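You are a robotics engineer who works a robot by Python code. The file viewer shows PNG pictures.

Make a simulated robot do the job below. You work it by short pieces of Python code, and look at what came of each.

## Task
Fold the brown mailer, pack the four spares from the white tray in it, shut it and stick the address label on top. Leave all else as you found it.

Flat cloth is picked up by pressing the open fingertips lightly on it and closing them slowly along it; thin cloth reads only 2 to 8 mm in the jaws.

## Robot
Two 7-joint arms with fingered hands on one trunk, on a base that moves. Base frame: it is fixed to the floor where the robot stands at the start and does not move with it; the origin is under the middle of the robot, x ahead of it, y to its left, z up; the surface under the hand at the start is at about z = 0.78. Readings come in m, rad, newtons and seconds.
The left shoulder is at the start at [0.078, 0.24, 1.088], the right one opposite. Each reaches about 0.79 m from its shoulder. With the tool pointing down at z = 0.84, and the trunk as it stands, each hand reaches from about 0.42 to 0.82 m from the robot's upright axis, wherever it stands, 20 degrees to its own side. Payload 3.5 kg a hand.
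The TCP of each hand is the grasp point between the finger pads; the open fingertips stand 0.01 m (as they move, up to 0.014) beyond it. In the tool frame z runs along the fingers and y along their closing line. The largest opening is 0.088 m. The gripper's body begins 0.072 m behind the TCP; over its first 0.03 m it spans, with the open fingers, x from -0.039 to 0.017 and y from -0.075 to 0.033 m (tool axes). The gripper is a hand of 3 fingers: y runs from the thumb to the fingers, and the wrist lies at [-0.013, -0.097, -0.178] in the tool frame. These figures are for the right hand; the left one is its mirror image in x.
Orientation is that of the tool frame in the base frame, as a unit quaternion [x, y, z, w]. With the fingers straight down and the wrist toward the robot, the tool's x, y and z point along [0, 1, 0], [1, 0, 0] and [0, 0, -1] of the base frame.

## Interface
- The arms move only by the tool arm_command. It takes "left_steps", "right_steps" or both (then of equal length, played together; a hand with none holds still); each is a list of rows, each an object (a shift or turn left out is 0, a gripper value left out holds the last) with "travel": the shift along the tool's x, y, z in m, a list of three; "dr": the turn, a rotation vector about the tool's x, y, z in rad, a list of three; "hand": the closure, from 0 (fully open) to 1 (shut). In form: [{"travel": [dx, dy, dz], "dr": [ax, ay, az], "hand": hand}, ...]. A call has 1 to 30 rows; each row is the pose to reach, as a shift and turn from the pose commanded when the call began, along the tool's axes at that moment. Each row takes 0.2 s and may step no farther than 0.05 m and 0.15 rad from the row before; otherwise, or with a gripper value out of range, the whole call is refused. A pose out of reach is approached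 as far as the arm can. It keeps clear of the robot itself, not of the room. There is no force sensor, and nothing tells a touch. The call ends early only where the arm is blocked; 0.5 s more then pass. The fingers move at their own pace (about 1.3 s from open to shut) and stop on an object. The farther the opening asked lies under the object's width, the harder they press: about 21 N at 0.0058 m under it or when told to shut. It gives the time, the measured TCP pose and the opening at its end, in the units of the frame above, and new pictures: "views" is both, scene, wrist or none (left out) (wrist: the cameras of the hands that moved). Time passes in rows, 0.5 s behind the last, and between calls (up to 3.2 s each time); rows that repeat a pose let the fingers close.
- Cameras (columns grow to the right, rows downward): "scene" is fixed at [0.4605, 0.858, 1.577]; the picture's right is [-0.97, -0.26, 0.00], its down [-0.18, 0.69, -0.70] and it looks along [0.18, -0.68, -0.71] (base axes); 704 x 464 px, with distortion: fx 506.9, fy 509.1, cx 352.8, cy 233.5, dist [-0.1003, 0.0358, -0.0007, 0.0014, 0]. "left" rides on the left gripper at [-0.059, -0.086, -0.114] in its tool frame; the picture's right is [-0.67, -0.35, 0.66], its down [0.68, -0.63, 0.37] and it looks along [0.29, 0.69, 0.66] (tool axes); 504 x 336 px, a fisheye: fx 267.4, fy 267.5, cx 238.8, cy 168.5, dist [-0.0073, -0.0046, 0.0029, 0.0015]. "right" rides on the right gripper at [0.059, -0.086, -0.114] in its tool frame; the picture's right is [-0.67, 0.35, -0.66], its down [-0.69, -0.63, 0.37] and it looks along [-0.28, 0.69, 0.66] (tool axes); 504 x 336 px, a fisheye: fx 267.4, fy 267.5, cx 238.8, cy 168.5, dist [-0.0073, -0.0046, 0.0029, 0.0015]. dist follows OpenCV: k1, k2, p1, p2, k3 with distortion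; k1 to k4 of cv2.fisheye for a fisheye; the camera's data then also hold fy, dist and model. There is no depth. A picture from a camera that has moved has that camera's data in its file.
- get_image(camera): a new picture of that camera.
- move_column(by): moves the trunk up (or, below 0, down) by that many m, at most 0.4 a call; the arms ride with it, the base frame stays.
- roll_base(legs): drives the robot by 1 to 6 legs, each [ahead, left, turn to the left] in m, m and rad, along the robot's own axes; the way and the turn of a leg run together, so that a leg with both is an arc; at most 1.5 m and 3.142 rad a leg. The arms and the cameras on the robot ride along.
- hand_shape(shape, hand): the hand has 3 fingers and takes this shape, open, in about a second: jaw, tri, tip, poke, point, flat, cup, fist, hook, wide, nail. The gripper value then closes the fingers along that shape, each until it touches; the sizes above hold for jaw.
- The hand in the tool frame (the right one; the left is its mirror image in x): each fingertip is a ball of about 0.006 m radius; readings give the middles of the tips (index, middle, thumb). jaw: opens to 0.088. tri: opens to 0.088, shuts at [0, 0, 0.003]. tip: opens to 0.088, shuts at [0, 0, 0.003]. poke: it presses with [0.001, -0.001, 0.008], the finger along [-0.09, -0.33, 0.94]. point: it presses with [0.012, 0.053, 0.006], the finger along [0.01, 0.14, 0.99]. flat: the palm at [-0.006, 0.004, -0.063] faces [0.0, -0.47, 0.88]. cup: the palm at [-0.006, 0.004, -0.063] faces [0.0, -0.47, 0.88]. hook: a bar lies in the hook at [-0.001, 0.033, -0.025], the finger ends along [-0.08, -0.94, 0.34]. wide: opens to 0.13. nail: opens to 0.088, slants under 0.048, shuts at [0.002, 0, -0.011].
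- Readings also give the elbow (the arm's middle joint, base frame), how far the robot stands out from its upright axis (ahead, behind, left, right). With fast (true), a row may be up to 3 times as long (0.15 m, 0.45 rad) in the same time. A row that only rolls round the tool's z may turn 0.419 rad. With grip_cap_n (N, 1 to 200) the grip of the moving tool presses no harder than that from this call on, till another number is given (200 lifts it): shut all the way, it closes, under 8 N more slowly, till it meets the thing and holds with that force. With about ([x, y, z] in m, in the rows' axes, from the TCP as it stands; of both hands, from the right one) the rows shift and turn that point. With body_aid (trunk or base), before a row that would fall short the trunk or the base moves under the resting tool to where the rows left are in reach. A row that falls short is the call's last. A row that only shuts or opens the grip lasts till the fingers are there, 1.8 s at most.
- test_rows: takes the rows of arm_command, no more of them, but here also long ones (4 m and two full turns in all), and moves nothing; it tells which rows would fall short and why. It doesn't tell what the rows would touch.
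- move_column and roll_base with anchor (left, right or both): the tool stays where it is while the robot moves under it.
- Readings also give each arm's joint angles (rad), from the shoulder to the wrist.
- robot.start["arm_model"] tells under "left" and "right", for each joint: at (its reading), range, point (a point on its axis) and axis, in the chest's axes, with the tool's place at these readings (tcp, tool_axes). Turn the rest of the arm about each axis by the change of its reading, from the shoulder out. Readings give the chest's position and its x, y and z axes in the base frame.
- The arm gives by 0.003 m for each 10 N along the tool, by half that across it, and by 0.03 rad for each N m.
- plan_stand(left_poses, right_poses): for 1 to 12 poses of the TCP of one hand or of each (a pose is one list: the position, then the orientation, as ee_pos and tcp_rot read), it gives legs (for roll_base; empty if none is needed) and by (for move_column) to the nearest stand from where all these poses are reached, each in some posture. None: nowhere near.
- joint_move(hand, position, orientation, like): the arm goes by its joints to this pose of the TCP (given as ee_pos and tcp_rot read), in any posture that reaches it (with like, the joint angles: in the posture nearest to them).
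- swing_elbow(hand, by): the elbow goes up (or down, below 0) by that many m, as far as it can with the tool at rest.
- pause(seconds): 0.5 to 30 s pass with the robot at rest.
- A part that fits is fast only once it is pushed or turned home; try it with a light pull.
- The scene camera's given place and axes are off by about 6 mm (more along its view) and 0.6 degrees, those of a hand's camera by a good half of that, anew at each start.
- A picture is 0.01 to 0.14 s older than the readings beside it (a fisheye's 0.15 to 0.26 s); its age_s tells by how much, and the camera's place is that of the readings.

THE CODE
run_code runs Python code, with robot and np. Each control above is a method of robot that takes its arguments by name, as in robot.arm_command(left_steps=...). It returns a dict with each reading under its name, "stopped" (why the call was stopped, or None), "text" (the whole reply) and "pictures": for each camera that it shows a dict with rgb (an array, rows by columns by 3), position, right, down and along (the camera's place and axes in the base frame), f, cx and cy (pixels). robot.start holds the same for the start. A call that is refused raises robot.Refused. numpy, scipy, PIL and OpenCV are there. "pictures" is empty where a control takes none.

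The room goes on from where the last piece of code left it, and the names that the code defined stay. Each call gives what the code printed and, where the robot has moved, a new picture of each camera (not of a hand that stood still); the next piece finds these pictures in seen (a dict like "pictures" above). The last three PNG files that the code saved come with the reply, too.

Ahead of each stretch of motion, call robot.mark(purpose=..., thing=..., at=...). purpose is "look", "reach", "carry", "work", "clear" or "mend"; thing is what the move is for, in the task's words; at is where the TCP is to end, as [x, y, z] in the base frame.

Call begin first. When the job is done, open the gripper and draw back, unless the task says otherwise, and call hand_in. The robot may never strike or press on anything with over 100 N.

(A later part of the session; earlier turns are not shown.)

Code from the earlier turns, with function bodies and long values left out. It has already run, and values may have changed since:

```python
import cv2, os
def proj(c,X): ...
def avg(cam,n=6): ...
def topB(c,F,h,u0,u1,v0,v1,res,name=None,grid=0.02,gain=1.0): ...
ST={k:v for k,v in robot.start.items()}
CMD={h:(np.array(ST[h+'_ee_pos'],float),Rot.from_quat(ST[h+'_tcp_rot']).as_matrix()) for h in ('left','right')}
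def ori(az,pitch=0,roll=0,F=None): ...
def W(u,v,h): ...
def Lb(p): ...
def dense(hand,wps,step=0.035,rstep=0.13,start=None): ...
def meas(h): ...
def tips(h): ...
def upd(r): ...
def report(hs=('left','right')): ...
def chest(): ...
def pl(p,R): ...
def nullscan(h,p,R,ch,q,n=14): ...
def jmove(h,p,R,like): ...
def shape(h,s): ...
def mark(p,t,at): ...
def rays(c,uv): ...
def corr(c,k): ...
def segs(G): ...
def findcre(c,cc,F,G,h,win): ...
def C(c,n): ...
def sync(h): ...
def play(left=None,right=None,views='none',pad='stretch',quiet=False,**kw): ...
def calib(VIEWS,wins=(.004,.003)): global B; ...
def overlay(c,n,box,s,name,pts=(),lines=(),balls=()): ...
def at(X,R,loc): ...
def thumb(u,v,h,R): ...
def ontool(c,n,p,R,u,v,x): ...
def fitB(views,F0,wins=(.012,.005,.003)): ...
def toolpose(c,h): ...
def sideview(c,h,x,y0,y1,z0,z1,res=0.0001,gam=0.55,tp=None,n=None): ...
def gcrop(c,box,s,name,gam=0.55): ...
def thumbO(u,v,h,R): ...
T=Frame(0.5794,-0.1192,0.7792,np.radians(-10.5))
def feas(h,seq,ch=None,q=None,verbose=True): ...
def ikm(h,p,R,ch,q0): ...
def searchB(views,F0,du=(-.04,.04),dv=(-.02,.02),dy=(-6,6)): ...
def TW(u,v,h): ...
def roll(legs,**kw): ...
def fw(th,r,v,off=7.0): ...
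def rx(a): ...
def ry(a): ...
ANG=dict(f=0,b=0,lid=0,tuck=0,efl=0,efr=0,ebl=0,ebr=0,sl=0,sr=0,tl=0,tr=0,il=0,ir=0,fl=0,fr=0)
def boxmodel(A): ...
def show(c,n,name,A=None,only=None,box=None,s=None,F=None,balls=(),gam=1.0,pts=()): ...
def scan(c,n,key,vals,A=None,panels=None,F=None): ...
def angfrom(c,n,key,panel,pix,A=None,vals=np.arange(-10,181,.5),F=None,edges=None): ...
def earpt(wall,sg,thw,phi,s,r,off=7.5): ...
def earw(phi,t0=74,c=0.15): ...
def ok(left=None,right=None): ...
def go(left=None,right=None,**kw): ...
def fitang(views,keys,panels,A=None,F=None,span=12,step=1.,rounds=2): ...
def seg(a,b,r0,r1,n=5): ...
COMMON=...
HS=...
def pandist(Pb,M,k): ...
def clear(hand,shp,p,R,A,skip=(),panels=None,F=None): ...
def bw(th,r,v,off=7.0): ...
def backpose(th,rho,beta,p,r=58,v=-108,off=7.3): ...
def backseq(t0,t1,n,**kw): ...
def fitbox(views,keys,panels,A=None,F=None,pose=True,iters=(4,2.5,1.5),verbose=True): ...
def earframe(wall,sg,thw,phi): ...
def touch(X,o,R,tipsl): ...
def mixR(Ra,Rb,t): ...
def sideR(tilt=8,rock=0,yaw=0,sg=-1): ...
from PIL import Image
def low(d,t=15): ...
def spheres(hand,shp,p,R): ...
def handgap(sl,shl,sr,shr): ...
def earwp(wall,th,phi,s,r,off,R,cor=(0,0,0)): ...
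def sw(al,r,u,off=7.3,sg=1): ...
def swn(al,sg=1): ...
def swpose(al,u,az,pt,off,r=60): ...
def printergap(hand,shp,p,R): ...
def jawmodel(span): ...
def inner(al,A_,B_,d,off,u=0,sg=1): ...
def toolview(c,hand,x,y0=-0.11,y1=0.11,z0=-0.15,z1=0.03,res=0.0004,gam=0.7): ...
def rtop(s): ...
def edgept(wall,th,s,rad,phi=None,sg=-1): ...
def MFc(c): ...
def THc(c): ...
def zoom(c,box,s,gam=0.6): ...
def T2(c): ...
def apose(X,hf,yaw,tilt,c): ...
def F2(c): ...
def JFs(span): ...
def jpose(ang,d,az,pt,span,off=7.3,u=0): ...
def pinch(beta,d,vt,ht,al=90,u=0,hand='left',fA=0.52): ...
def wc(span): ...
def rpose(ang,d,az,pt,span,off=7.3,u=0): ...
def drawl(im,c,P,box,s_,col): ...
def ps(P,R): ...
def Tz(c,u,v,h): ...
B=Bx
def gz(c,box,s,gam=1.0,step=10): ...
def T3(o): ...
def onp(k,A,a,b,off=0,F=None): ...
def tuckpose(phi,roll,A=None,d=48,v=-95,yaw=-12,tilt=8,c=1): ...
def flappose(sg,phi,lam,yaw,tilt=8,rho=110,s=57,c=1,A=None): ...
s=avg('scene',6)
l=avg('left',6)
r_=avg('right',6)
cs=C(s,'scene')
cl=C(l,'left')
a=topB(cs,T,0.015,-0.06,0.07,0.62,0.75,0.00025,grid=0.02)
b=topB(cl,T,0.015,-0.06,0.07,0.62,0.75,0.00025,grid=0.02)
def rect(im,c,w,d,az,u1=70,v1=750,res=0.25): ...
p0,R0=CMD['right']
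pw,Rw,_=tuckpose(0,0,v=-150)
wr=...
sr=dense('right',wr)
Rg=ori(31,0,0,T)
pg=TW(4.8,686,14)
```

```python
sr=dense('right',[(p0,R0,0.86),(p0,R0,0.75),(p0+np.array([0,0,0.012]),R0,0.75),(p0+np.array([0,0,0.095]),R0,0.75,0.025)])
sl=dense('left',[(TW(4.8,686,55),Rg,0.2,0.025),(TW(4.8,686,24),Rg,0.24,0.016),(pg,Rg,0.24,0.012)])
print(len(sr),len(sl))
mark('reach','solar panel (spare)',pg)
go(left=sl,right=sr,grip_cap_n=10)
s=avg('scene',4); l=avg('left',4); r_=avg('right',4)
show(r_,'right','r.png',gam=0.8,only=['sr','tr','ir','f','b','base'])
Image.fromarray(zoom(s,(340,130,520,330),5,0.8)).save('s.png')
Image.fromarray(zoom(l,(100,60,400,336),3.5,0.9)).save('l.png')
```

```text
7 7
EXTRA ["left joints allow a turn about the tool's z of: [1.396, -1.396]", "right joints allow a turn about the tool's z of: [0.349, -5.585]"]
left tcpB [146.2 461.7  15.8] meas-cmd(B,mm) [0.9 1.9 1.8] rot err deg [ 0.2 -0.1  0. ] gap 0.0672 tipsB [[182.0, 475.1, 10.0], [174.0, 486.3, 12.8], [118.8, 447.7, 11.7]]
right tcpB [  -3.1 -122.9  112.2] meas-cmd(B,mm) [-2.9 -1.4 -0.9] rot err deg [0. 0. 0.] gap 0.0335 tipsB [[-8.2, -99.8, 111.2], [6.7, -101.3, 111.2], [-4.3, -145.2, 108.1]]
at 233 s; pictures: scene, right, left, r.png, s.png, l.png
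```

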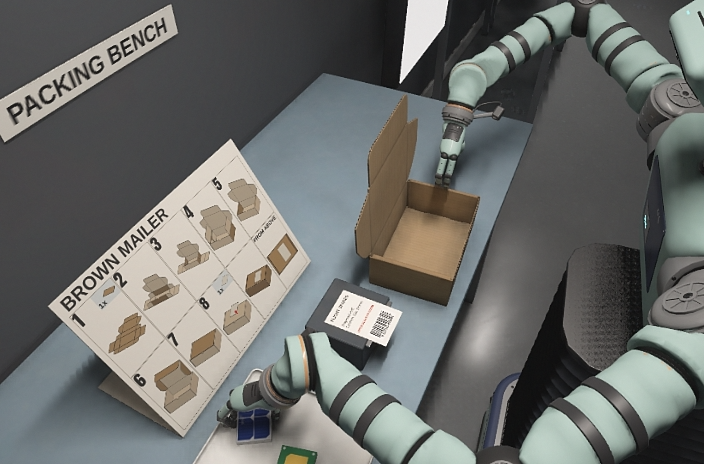

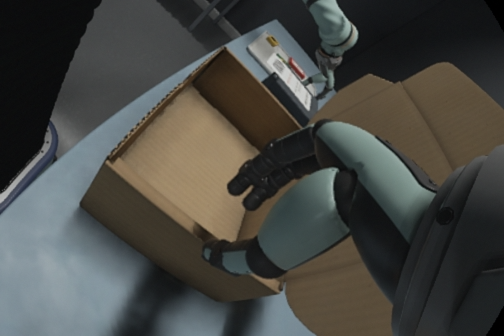

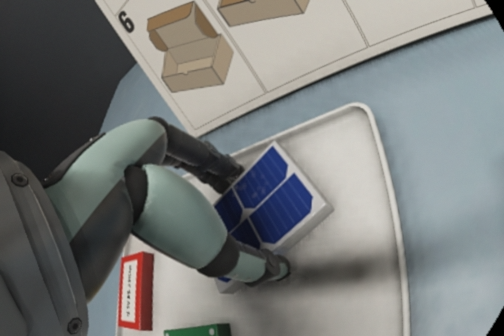

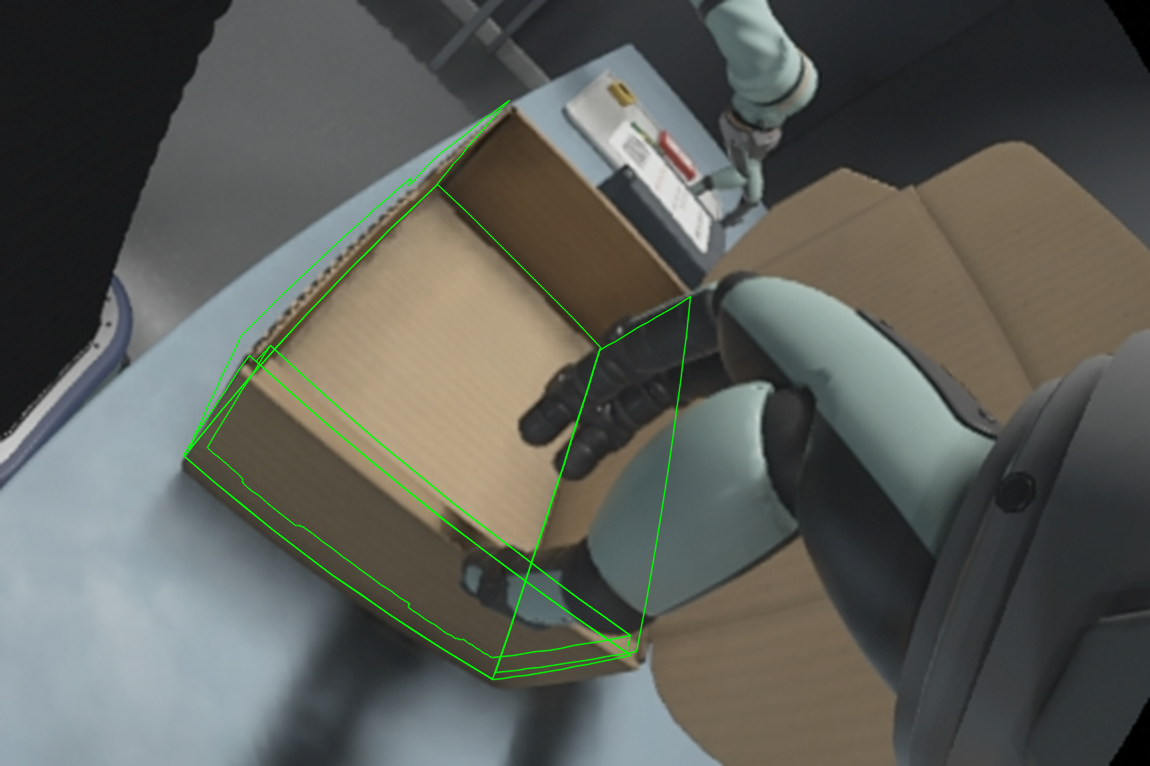

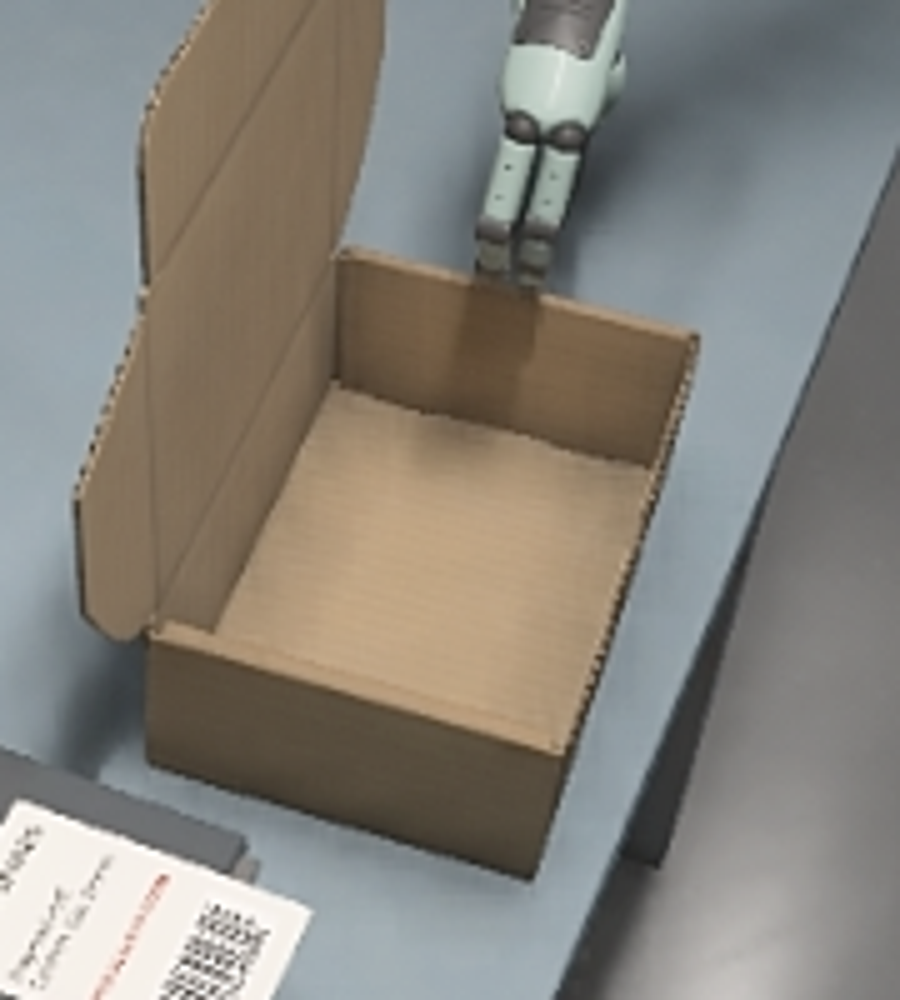

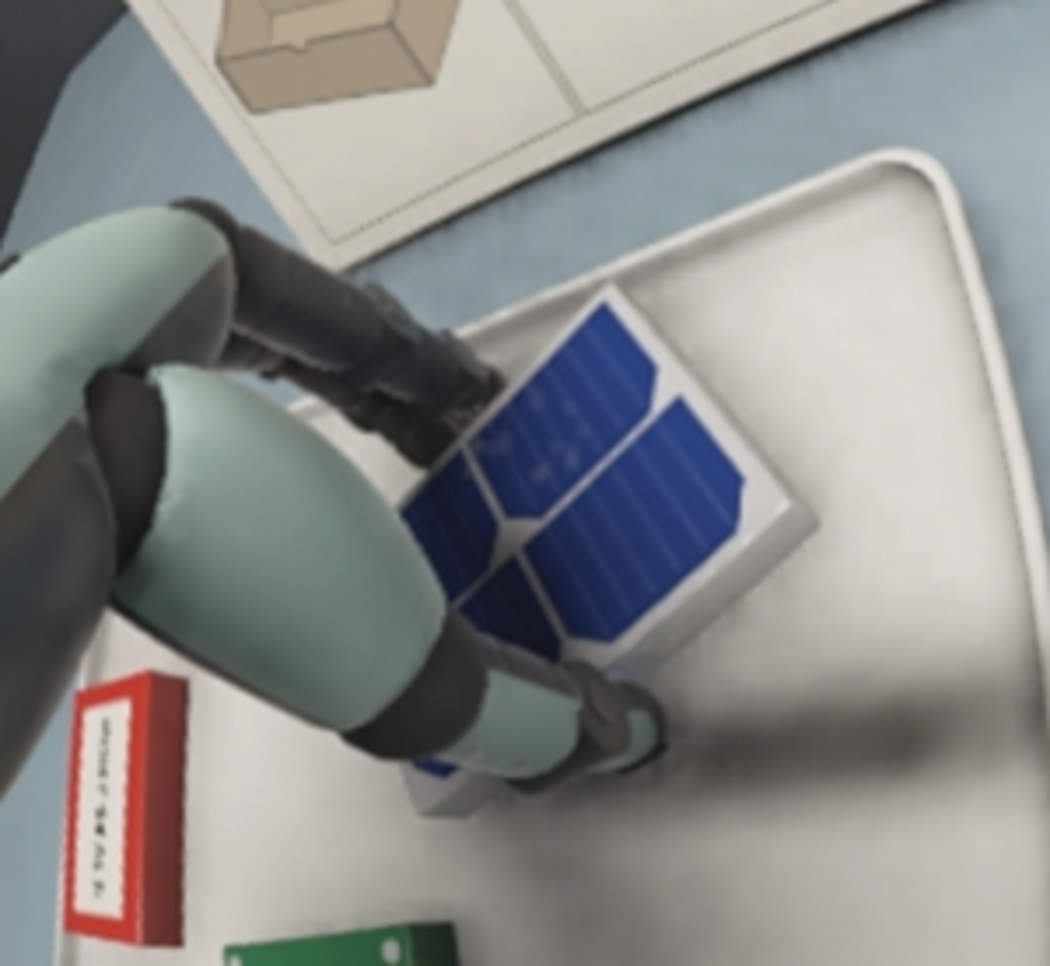

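```python
r=robot.get_image(camera='left'); print(r['text']); upd(r); report()
cs=C(s,'scene'); cl=C(l,'left')
a=topB(cs,T,0.015,-0.06,0.07,0.62,0.75,0.00025,grid=0.02); b=topB(cl,T,0.015,-0.06,0.07,0.62,0.75,0.00025,grid=0.02)
for im in(a,b):
    rect(im,(4.3,685.5),55,78,31)
    for t in T.l(tips('left'))*1000: cv2.circle(im,(int((750-t[1])/.25),int((70-t[0])/.25)),24,(255,255,0),1)
Image.fromarray(np.hstack([a,b])).save('a.png')
print((T.l(tips('left'))*1000).round(1))
```

```text
taken
left tcpB [146.2 461.7  15.8] meas-cmd(B,mm) [0.9 1.9 1.8] rot err deg [ 0.2 -0.1  0. ] gap 0.0672 tipsB [[182.0, 475.1, 10.0], [174.0, 486.3, 12.8], [118.8, 447.7, 11.7]]
right tcpB [  -3.1 -122.9  112.2] meas-cmd(B,mm) [-2.9 -1.4 -0.9] rot err deg [0. 0. 0.] gap 0.0335 tipsB [[-8.2, -99.8, 111.2], [6.7, -101.3, 111.2], [-4.3, -145.2, 108.1]]
[[ 40.5 703.5  10. ]
 [ 31.9 714.1  12.8]
 [-20.9 672.3  11.7]]
at 233 s; pictures: a.png
```

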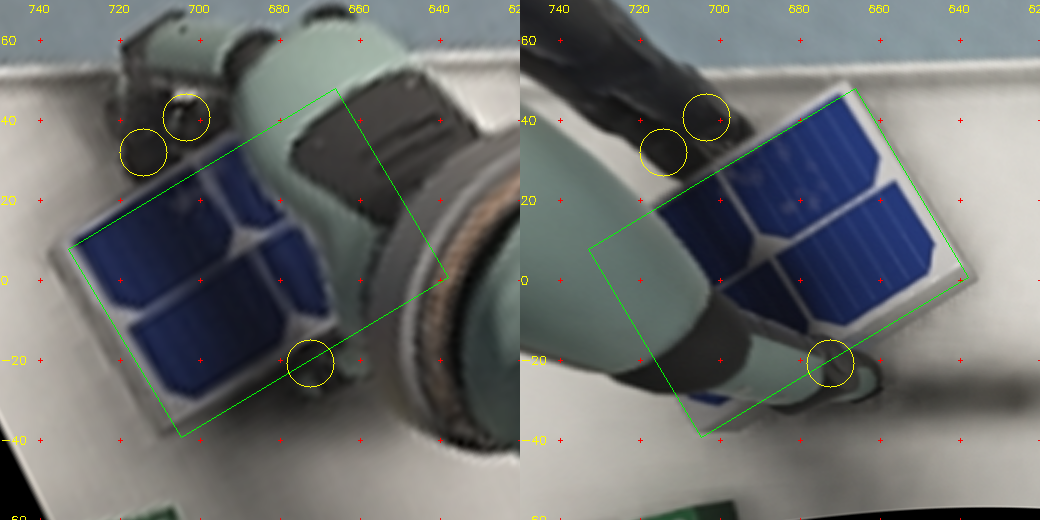

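```python
def px(c,u,v,h): return proj(c,TW(u,v,h))
for nm,ps_,pl_ in (('centre',(10,688.5),(7,688.3)),):
    a=px(cs,*ps_,15); b=px(cl,*pl_,15); print(nm,T3([(cs,*a),(cl,*b)]))
print(T.l(cs['position'])*1000,T.l(cl['position'])*1000)
print(ST['left_fingertips'])
Image.fromarray(gz(s,(215,385,300,455),12,0.9)).save('a.png')
Image.fromarray(gz(l,(190,130,350,300),6,0.9)).save('b.png')
```

```text
centre (array([  8.5, 688.7,  15. ]), array([1.4, 1.4]))
[-291.9104  935.2879  797.0961] [-37.4068 593.456  127.1469]
[[-0.0047, 0.0379, 0.0059], [0.0089, 0.036, 0.0031], [0.0002, -0.0308, 0.004]]
at 233 s; pictures: a.png, b.png
```

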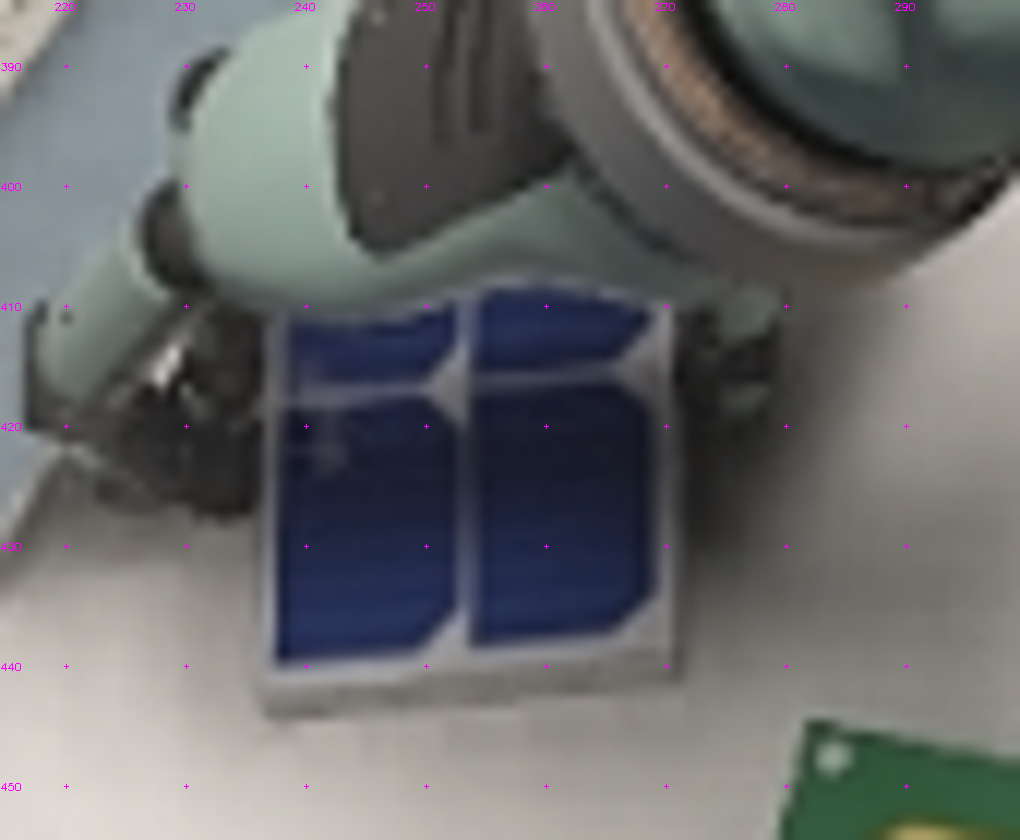

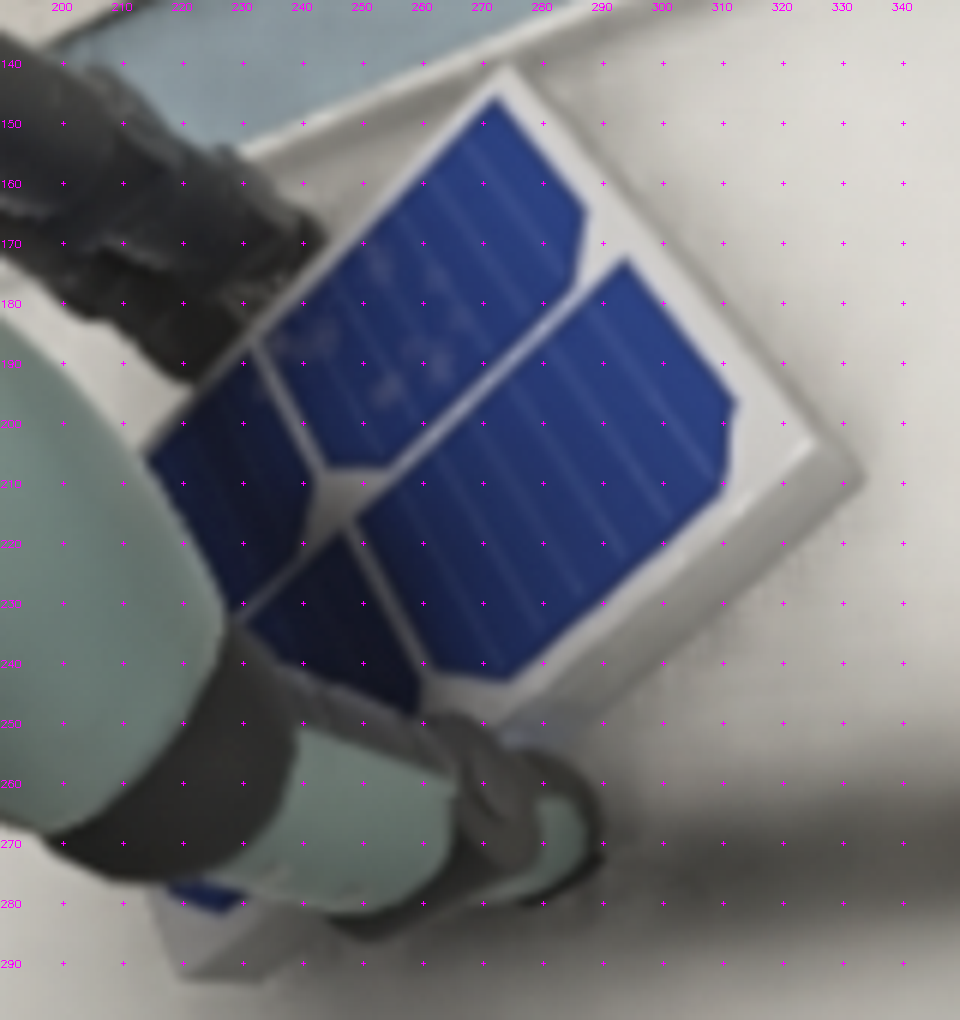

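```python
B,ANG=fitbox([('scene',s),('right',r_)],['f','b','lid','sr'],['f','b','lid','tuck','fl','fr','sl','sr','tl','tr'])
print((T.l(B.o)*1000).round(1))
Rp=ori(0)
pg=CMD['left'][0]
wl=[(pg+[0,0,0.008],Rg,0.6),(pg+[0,0,0.02],Rg,0.6),(TW(-2,675,70),mixR(Rg,Rp,0.05),0.6,0.03),(TW(-25,620,115),mixR(Rg,Rp,0.25),0.6,0.04),(W(15,190,125),mixR(Rg,Rp,0.8),0.6,0.045),(W(8,20,122),Rp,0.6,0.045),(W(12,-45,100),Rp,0.6,0.035),(W(18,-57,60),Rp,0.6,0.025),(W(18,-57,26),Rp,0.6,0.018)]
sl=dense('left',wl); print(len(sl)); feas('left',sl); print(ok(left=sl))
for p,R,g in sl+[(W(18,-57,14),Rp,0)]: print(Lb(p),low(clear('left',jawmodel(0.076),p,R,ANG),20),printergap('left',jawmodel(0.076),p,R))
```

```text
fitbox shift [-0.4  1. ] yaw -6.54 {'f': 88.7, 'b': 87.8, 'lid': -0.8, 'sr': 86.6} 0.127
[-112.4  219.1    0. ]
22
  err 0.0 mm margin (np.float64(0.34), np.int64(4)) q [ 1.55  0.23 -1.4   1.51  1.23 -1.78  2.2 ] elbow [0.43 0.37 1.02]
True
[149.2 457.7  22. ] {'index': (14, 'table'), 'middle': (13, 'table'), 'thumb': (13, 'table')} 63
[149.2 457.7  34. ] {} 73
[145.4 452.4  52. ] {} 86
[141.6 447.1  70. ] {} 101
[128.3 420.5  92.5] {} 92
[114.9 393.9 115. ] {} 75
[ 98.3 359.9 116.7] {} 49
[ 81.6 325.9 118.3] {} 36
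[ 65.  291.9 120. ] {} 36
[ 48.3 258.  121.7] {} 37
[ 31.7 224.  123.3] {} 38
[ 15. 190. 125.] {} 40
[ 13.3 147.5 124.2] {} 50
[ 11.5 105.  123.5] {} 80
[  9.8  62.5 122.8] {} 118
[  8.  20. 122.] {} 159
[ 10.  -12.5 111. ] {} 188
[ 12. -45. 100.] {} 219
[ 15. -51.  80.] {'index': (18, 'lid'), 'middle': (18, 'lid')} 223
[ 18. -57.  60.] {'index': (14, 'lid'), 'middle': (14, 'lid')} 228
[ 18. -57.  43.] {'index': (13, 'b'), 'middle': (13, 'b')} 224
[ 18. -57.  26.] {'index': (12, 'b'), 'middle': (12, 'b'), 'thumb': (15, 'base')} 217
[ 18. -57.  14.] {'index': (4, 'base'), 'middle': (3, 'base'), 'thumb': (3, 'base')} 214
at 233 s; pictures: scene
```

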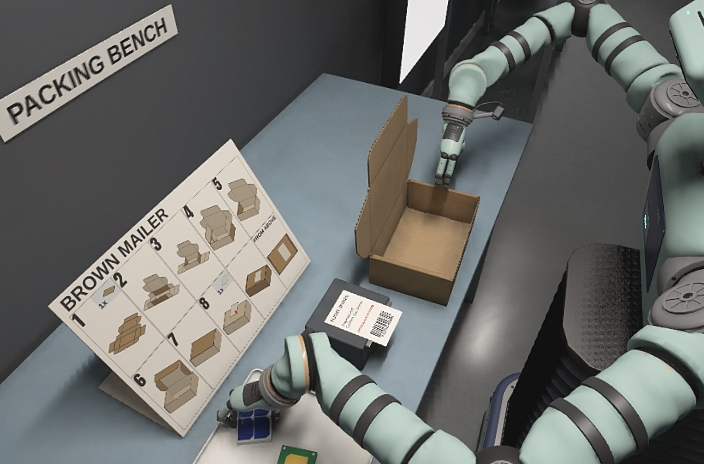

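```python
mark('carry','solar panel (spare)',W(18,-57,14))
play(left=[(pg,Rg,0.6)],grip_cap_n=10)
print(ST['left_fingertips'])
sl=dense('left',wl[:4]); 
p0,R0=CMD['right']; pw,Rw,_=tuckpose(0,0,v=-150)
srr=dense('right',[(W(20,-165,190),mixR(R0,Rw,0.5),0.75,0.04),(pw,Rw,0.75,0.04)])
print(len(sl),len(srr))
go(left=sl,right=srr[:len(sl)])
s=avg('scene',4); l=avg('left',4); r_=avg('right',4); print(ST['left_fingertips'])
```

```text
EXTRA ["left joints allow a turn about the tool's z of: [1.396, -1.396]"]
left tcpB [150.2 459.6  15.6] meas-cmd(B,mm) [1.  2.  1.6] rot err deg [ 0.2 -0.1  0. ] gap 0.052 tipsB [[180.9, 469.7, 12.6], [174.1, 482.0, 13.8], [121.1, 444.2, 12.7]]
[[-0.005, 0.0319, 0.0031], [0.0091, 0.0314, 0.0019], [-0.0005, -0.033, 0.0028]]
6 16
EXTRA ["left joints allow a turn about the tool's z of: [2.269, -1.047]", "right joints allow a turn about the tool's z of: [0.524, -5.585]"]
left tcpB [114.8 391.  119. ] meas-cmd(B,mm) [-0.1 -2.9  4. ] rot err deg [ 0.  -0.2 -0.1] gap 0.0513 tipsB [[145.6, 396.4, 115.1], [139.6, 410.4, 116.1], [84.0, 379.1, 116.1]]
right tcpB [  13.9 -155.7  168.8] meas-cmd(B,mm) [-0.9 -1.3 -2. ] rot err deg [ 0.  -0.2  0.1] gap 0.0333 tipsB [[21.9, -135.2, 177.5], [33.2, -141.9, 170.2], [0.0, -170.8, 159.0]]
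[[-0.0055, 0.0307, 0.004], [0.0097, 0.0299, 0.003], [-0.0005, -0.033, 0.0028]]
at 236 s; pictures: scene, right, left
```

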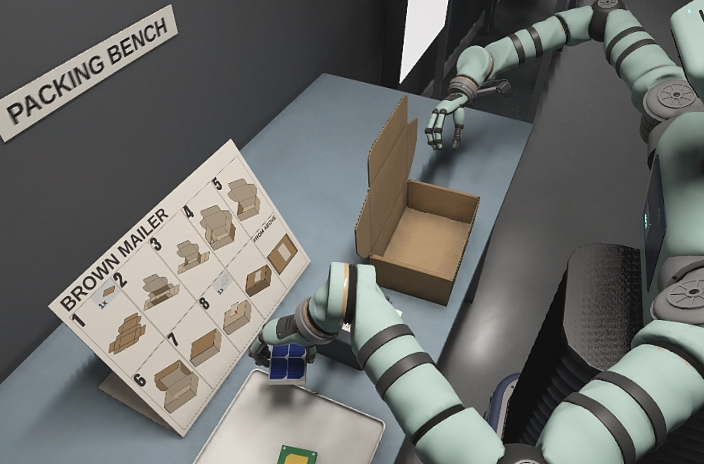

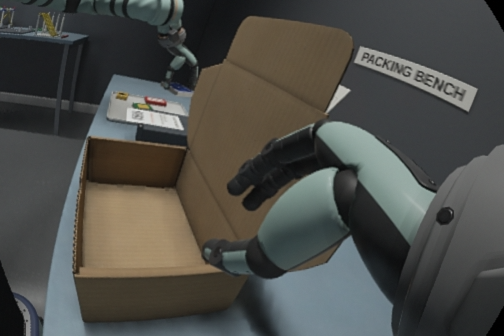

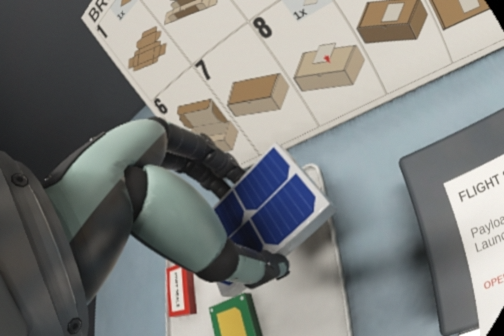

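```python
B,ANG=fitbox([('scene',s),('right',r_)],['f','b','lid','sr','sl'],['f','b','lid','tuck','fl','fr','sl','sr','tl','tr'])
print((T.l(B.o)*1000).round(1))
show(r_,'right','r.png',gam=0.7,box=(50,100,290,336),only=['sr','tr','sl','tl','f','b','base'])
Image.fromarray(zoom(r_,(50,100,290,336),4.2,0.6)).save('r2.png')
show(s,'scene','s.png',box=(340,80,520,320),gam=0.8,only=['f','b','lid','tuck','fl','fr','sl','sr','tl','tr'])
```

```text
fitbox shift [-0.  -4.5] yaw -6.34 {'f': 88.5, 'b': 87.6, 'lid': -0.6, 'sr': 89.7, 'sl': 87.9} 0.135
[-112.1  214.7    0. ]
at 236 s; pictures: r.png, r2.png, s.png
```

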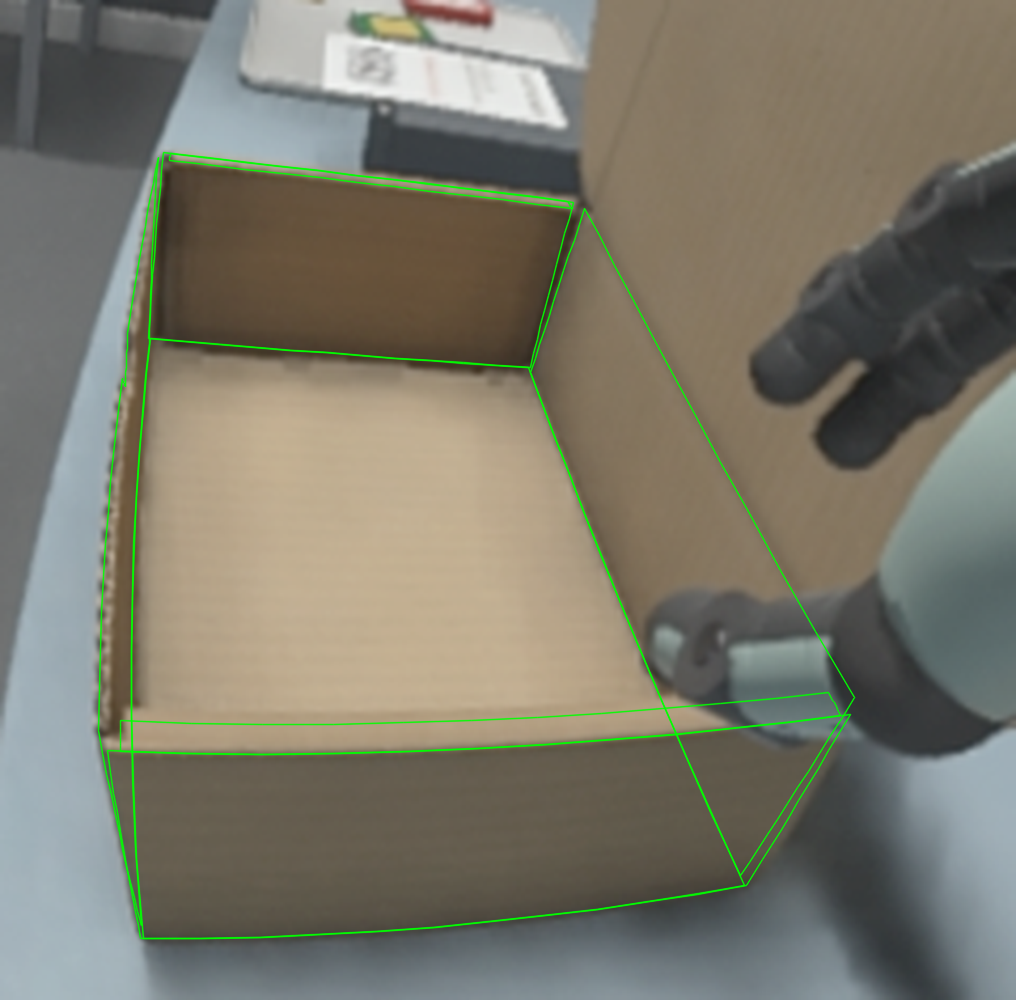

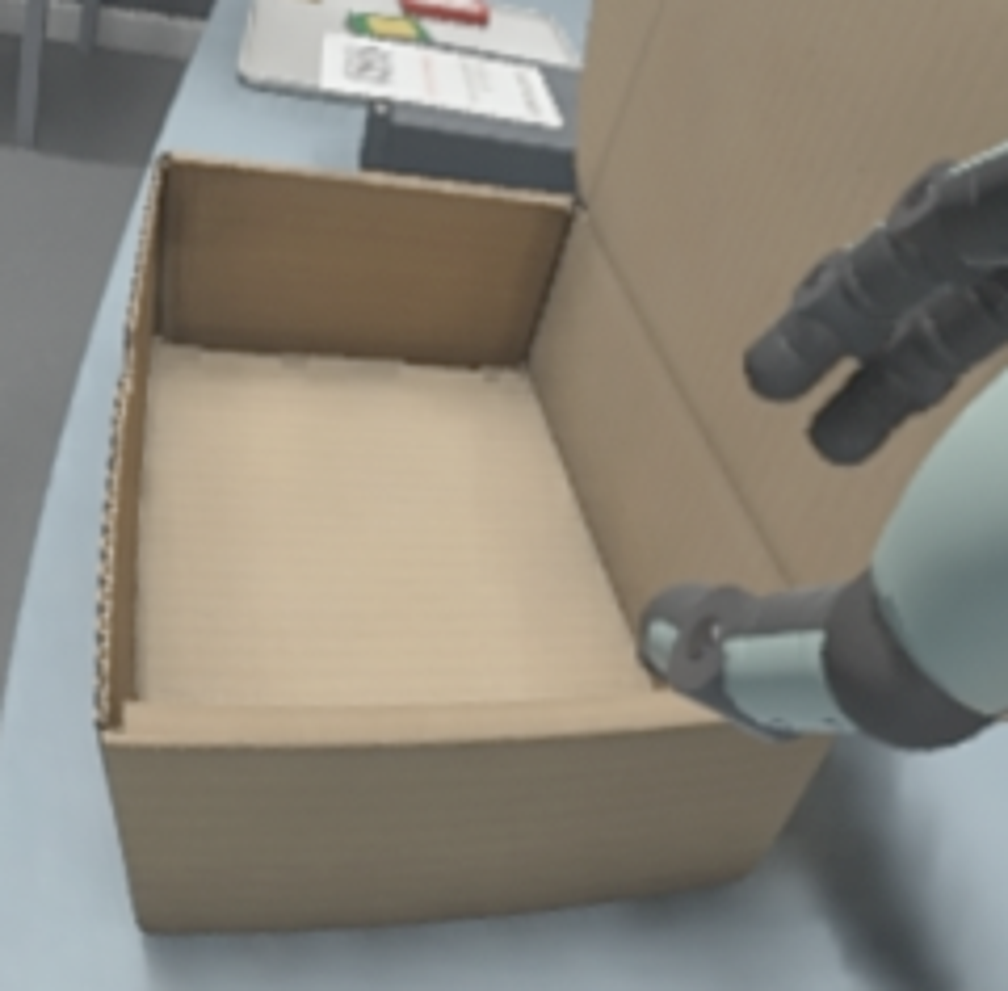

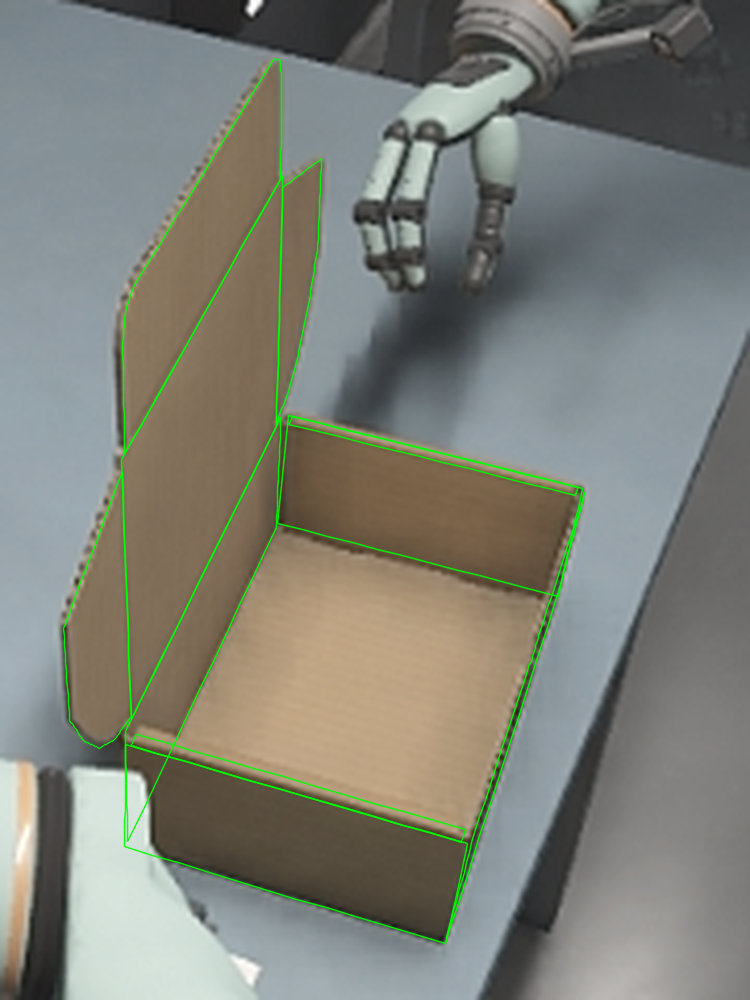

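```python
Rp=ori(0); pc,Rc=CMD['left']
wl=[(W(15,190,122),mixR(Rc,Rp,0.75),0.6,0.045),(W(8,20,120),Rp,0.6,0.045),(W(12,-45,100),Rp,0.6,0.035),(W(18,-56,60),Rp,0.6,0.025),(W(18,-56,28),Rp,0.6,0.018),(W(18,-56,19),Rp,0.6,0.009)]
sl=dense('left',wl)
pw,Rw,_=tuckpose(0,0,v=-150)
srr=dense('right',[(pw,Rw,0.75,0.04)])
print(len(sl),len(srr),min(handgap(sl,jawmodel(0.07),srr+[srr[-1]]*(len(sl)-len(srr)),jawmodel(0.045))))
for p,R,g in srr: 
    d=low(clear('right',jawmodel(0.045),p,R,ANG),15)
    if d: print(Lb(p),d)
go(left=sl,right=srr,pad='hold')
s=avg('scene',4); l=avg('left',4); r_=avg('right',4); print(ST['left_fingertips'])
```

```text
17 10 126
[  37.6 -150.9  203.8] {'middle': (14, 'fr')}
[  45.4 -151.1  214.9] {'middle': (12, 'fr')}
[  53.2 -151.4  225.9] {'middle': (9, 'fr')}
[  61.  -151.7  236.9] {'middle': (13, 'fr')}
EXTRA ["left joints allow a turn about the tool's z of: [2.443, -0.698]", "right joints allow a turn about the tool's z of: [1.92, -6.283]"]
left tcpB [ 18.  -55.2  19.7] meas-cmd(B,mm) [0.  0.8 0.7] rot err deg [-0.2  0.2  0.3] gap 0.0508 tipsB [[48.4, -60.3, 16.5], [46.8, -45.4, 15.3], [-15.0, -55.9, 17.0]]
right tcpB [  90.4 -153.7  280.8] meas-cmd(B,mm) [-1.6 -0.8 -0.2] rot err deg [ 0.  -0.3 -0.2] gap 0.0333 tipsB [[113.4, -154.4, 286.5], [112.2, -156.4, 271.8], [68.6, -147.1, 280.6]]
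[[-0.0053, 0.0303, 0.0031], [0.0096, 0.0288, 0.0043], [-0.0005, -0.033, 0.0028]]
at 241 s; pictures: scene, right, left
```

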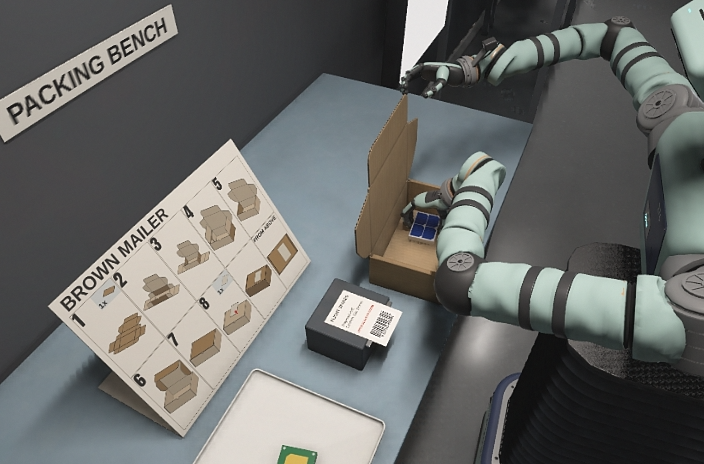

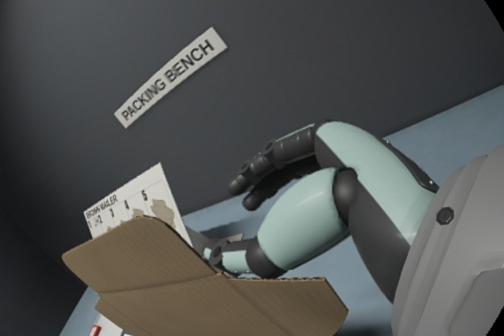

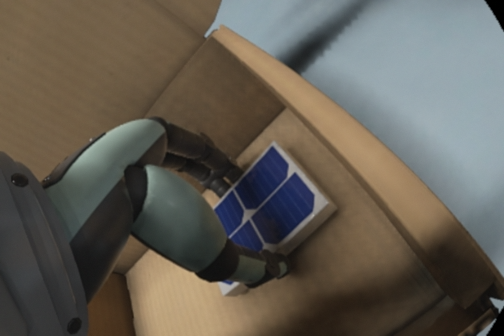

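```python
pp=W(18,-56,13.8)
play(left=[(pp,Rp,0.6),(pp,Rp,0.6),(pp,Rp,0.24)],quiet=False)
Rg=ori(15,0,0,T); pg=TW(-90.5,727,15)
mark('reach','green circuit board (spare)',pg)
wl=[(W(17,-56,30),Rp,0.24),(W(12,-50,85),Rp,0.24,0.03),(W(4,-10,116),Rp,0.24,0.04),(W(0,190,122),mixR(Rp,Rg,0.3),0.2,0.048),(TW(-92,640,112),mixR(Rp,Rg,0.9),0.18,0.048),(TW(-90.5,720,72),Rg,0.18,0.04),(TW(-90.5,727,52),Rg,0.18,0.025)]
sl=dense('left',wl); print(len(sl)); feas('left',sl)
for p,R,g in sl:
    d=low(clear('left',jawmodel((100-87*g)/1000),p,R,ANG),12); pgp=printergap('left',jawmodel(0.08),p,R)
    if d or pgp<25: print(Lb(p),d,pgp)
go(left=sl)
s=avg('scene',4); l=avg('left',4); print(ST['left_fingertips'])
cs=C(s,'scene'); cl=C(l,'left')
a=topB(cs,T,0.015,-0.155,-0.025,0.66,0.79,0.00025,grid=0.02); b=topB(cl,T,0.015,-0.155,-0.025,0.66,0.79,0.00025,grid=0.02)
for im in(a,b): rect(im,(-90.5,727),56,56,15,-25,790)
Image.fromarray(np.hstack([a,b])).save('a.png')
```

```text
EXTRA ["left joints allow a turn about the tool's z of: [2.443, -0.698]"]
left tcpB [ 17.1 -55.4  15.5] meas-cmd(B,mm) [-0.9  0.6  1.7] rot err deg [-0.2  0.2  0.3] gap 0.0667 tipsB [[56.1, -60.0, 13.0], [56.0, -46.1, 11.8], [-22.5, -55.6, 12.4]]
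19
  err 0.0 mm margin (np.float64(0.28), np.int64(4)) q [ 1.    1.58 -1.1   1.7   1.32 -0.81  1.06] elbow [0.27 0.71 1.11]
EXTRA ["left joints allow a turn about the tool's z of: [2.094, -1.571]"]
left tcpB [ 58.3 509.   53.4] meas-cmd(B,mm) [-0.5 -0.4  1.4] rot err deg [-0.1  0.1 -0. ] gap 0.0705 tipsB [[99.4, 512.1, 50.4], [97.3, 525.3, 49.2], [17.1, 501.2, 51.5]]
[[-0.0047, 0.0409, 0.0029], [0.0087, 0.0413, 0.0041], [0.0, -0.042, 0.002]]
at 247 s; pictures: scene, left, a.png
```

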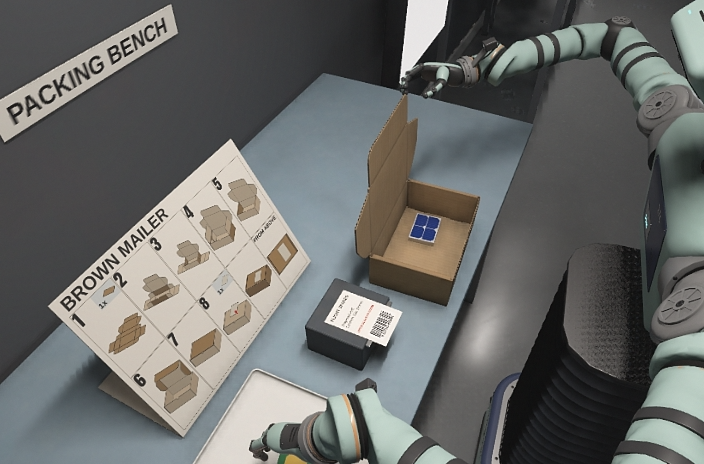

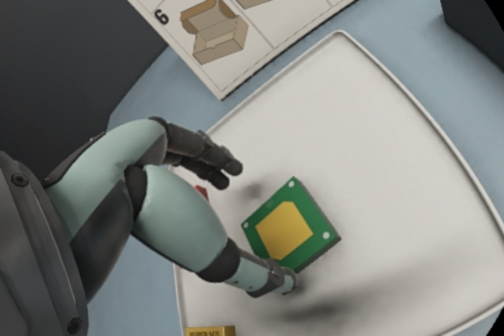

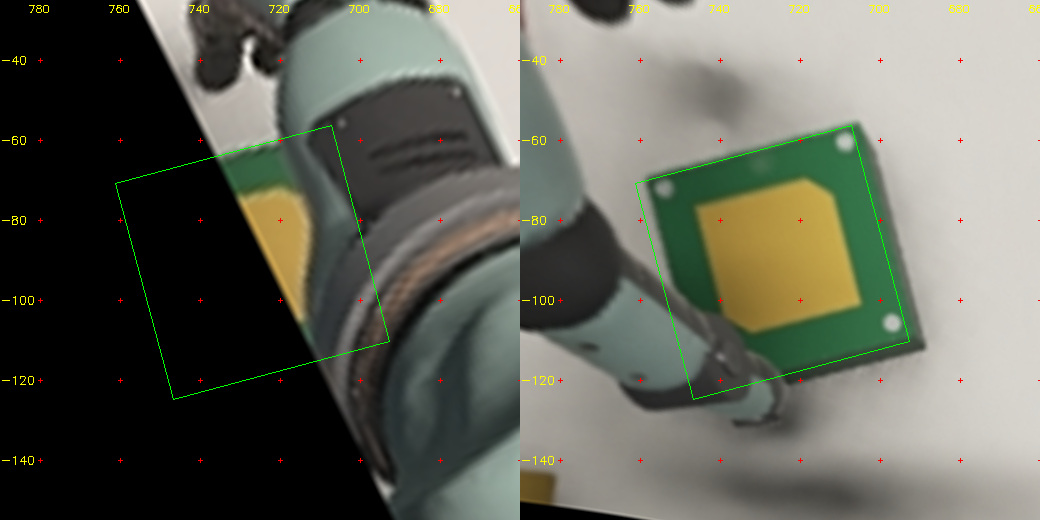

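```python
ch=chest(); q0=np.array(ST['left_joint angles'])
for az in(-98,-50,-8,82): print('yellow pick',az,ikm('left',TW(-159.5,817.5,15),ori(az,0,0,T),ch,q0))
qb=np.array([1.55,0.23,-1.4,1.51,1.23,-1.78,2.2])
for az in(0,-30,-60,-90):
    for u in(-25,-32,-38):
        print('place',az,u,ikm('left',W(u,14,14),ori(az),ch,qb),low(clear('left',jawmodel(0.058),W(u,14,16),ori(az),ANG),12))
print(low(clear('left',jawmodel(0.079),W(24,14,16),ori(0),ANG),12),low(clear('left',jawmodel(0.095),W(12,72,16),ori(0),ANG),12))
a=topB(cs,B,0.0135,-0.09,0.09,-0.13,0.13,0.0003,'a.png',grid=0.02)
```

```text
yellow pick -98 X22
yellow pick -50 0.78(5)
yellow pick -8 0.98(5)
yellow pick 82 0.66(7)
place 0 -25 0.66(4) {'index': (6, 'base'), 'middle': (5, 'base'), 'thumb': (5, 'base')}
place 0 -32 0.63(4) {'index': (6, 'base'), 'middle': (5, 'base'), 'thumb': (2, 'f')}
place 0 -38 0.62(4) {'index': (6, 'base'), 'middle': (5, 'base'), 'thumb': (-4, 'f')}
place -30 -25 0.59(4) {'index': (6, 'base'), 'middle': (5, 'base'), 'thumb': (5, 'base')}
place -30 -32 0.57(4) {'index': (6, 'base'), 'middle': (5, 'base'), 'thumb': (4, 'f')}
place -30 -38 0.55(4) {'index': (6, 'base'), 'middle': (5, 'base'), 'thumb': (-2, 'f')}
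place -60 -25 0.67(4) {'index': (6, 'base'), 'middle': (5, 'base'), 'thumb': (5, 'base')}
place -60 -32 0.64(4) {'index': (6, 'base'), 'middle': (5, 'base'), 'thumb': (5, 'base')}
place -60 -38 0.62(4) {'index': (6, 'base'), 'middle': (5, 'base'), 'thumb': (5, 'base')}
place -90 -25 0.86(4) {'index': (6, 'base'), 'middle': (5, 'base'), 'thumb': (5, 'base')}
place -90 -32 0.83(4) {'index': (6, 'base'), 'middle': (5, 'base'), 'thumb': (5, 'base')}
place -90 -38 0.80(4) {'index': (6, 'base'), 'middle': (5, 'base'), 'thumb': (5, 'base')}
{'index': (5, 'b'), 'middle': (5, 'base'), 'thumb': (5, 'base')} {'index': (6, 'base'), 'middle': (5, 'base'), 'thumb': (5, 'base')}
at 247 s; pictures: a.png
```

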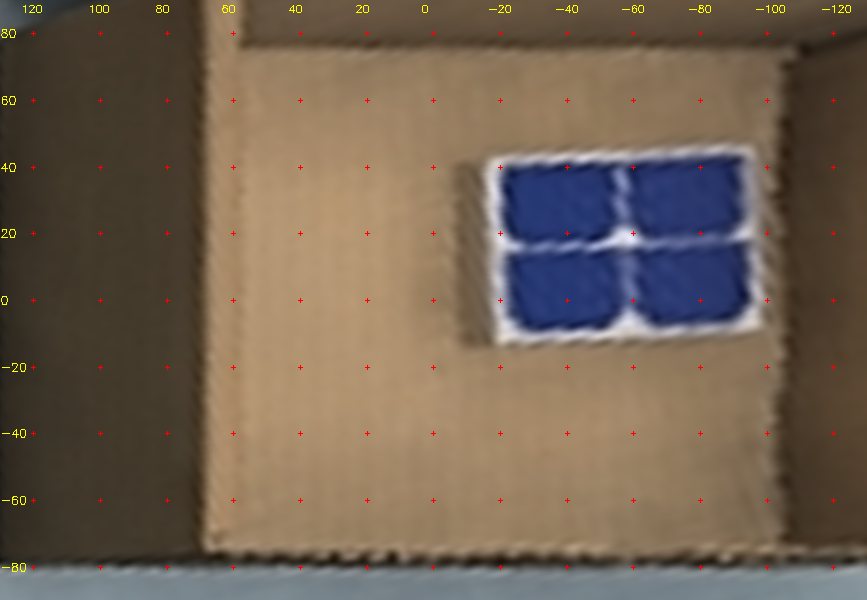

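```python
pg=TW(-89.3,726.3,14.5)
play(left=dense('left',[(TW(-89.3,726.3,26),Rg,0.18,0.014),(pg,Rg,0.18,0.012)])+[(pg,Rg,0.18),(pg,Rg,0.6)],grip_cap_n=10)
print(ST['left_fingertips']); hg=Lb(meas('left')[0])[2]
assert 0.046<ST['left_finger_gap']<0.058
mark('carry','green circuit board (spare)',W(24,17,14))
wl=[(pg+[0,0,0.008],Rg,0.6),(pg+[0,0,0.02],Rg,0.6),(TW(-90,712,70),Rg,0.6,0.03),(TW(-90,650,113),mixR(Rg,Rp,0.2),0.6,0.04),(W(8,200,122),mixR(Rg,Rp,0.8),0.6,0.048),(W(10,70,118),Rp,0.6,0.045),(W(18,24,92),Rp,0.6,0.035),(W(24,17,58),Rp,0.6,0.025),(W(24,17,30),Rp,0.6,0.018),(W(24,17,21),Rp,0.6,0.009)]
sl=dense('left',wl); print(len(sl))
for p,R,g in sl[2:]:
    d=low(clear('left',jawmodel(0.066),p,R,ANG),12); pgp=printergap('left',jawmodel(0.066),p,R)
    if d or pgp<25: print(Lb(p),d,pgp)
go(left=sl)
s=avg('scene',4); l=avg('left',4); print(ST['left_fingertips'])
cs=C(s,'scene'); cl=C(l,'left')
a=topB(cl,B,0.020,-0.09,0.09,-0.13,0.13,0.0003,'a.png',grid=0.02)
```

```text
EXTRA ["left joints allow a turn about the tool's z of: [1.92, -1.571]"]
left tcpB [ 58.3 507.3  14.2] meas-cmd(B,mm) [-1.6 -1.3 -0.3] rot err deg [ 0.  0. -0.] gap 0.0518 tipsB [[90.8, 507.6, 11.3], [88.2, 522.2, 10.4], [27.2, 501.3, 10.9]]
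[[-0.0058, 0.032, 0.0029], [0.009, 0.0321, 0.0038], [-0.0001, -0.0317, 0.0033]]
21
[24. 17. 58.] {'index': (10, 'lid'), 'middle': (10, 'lid')} 158
[24. 17. 44.] {'index': (10, 'b'), 'middle': (10, 'b')} 158
[24. 17. 30.] {'index': (9, 'b'), 'middle': (9, 'b')} 156
[24. 17. 21.] {'index': (9, 'b'), 'middle': (9, 'b'), 'thumb': (10, 'base')} 152
EXTRA ["left joints allow a turn about the tool's z of: [2.967, -0.524]"]
left tcpB [22.2 19.9 21.7] meas-cmd(B,mm) [-1.8  2.9  0.7] rot err deg [-0.2 -0.  -0.1] gap 0.0513 tipsB [[54.2, 14.1, 18.8], [54.3, 28.9, 17.9], [-9.5, 19.9, 18.4]]
[[-0.0058, 0.032, 0.0029], [0.009, 0.0321, 0.0038], [-0.0001, -0.0317, 0.0033]]
at 254 s; pictures: scene, left, a.png
```

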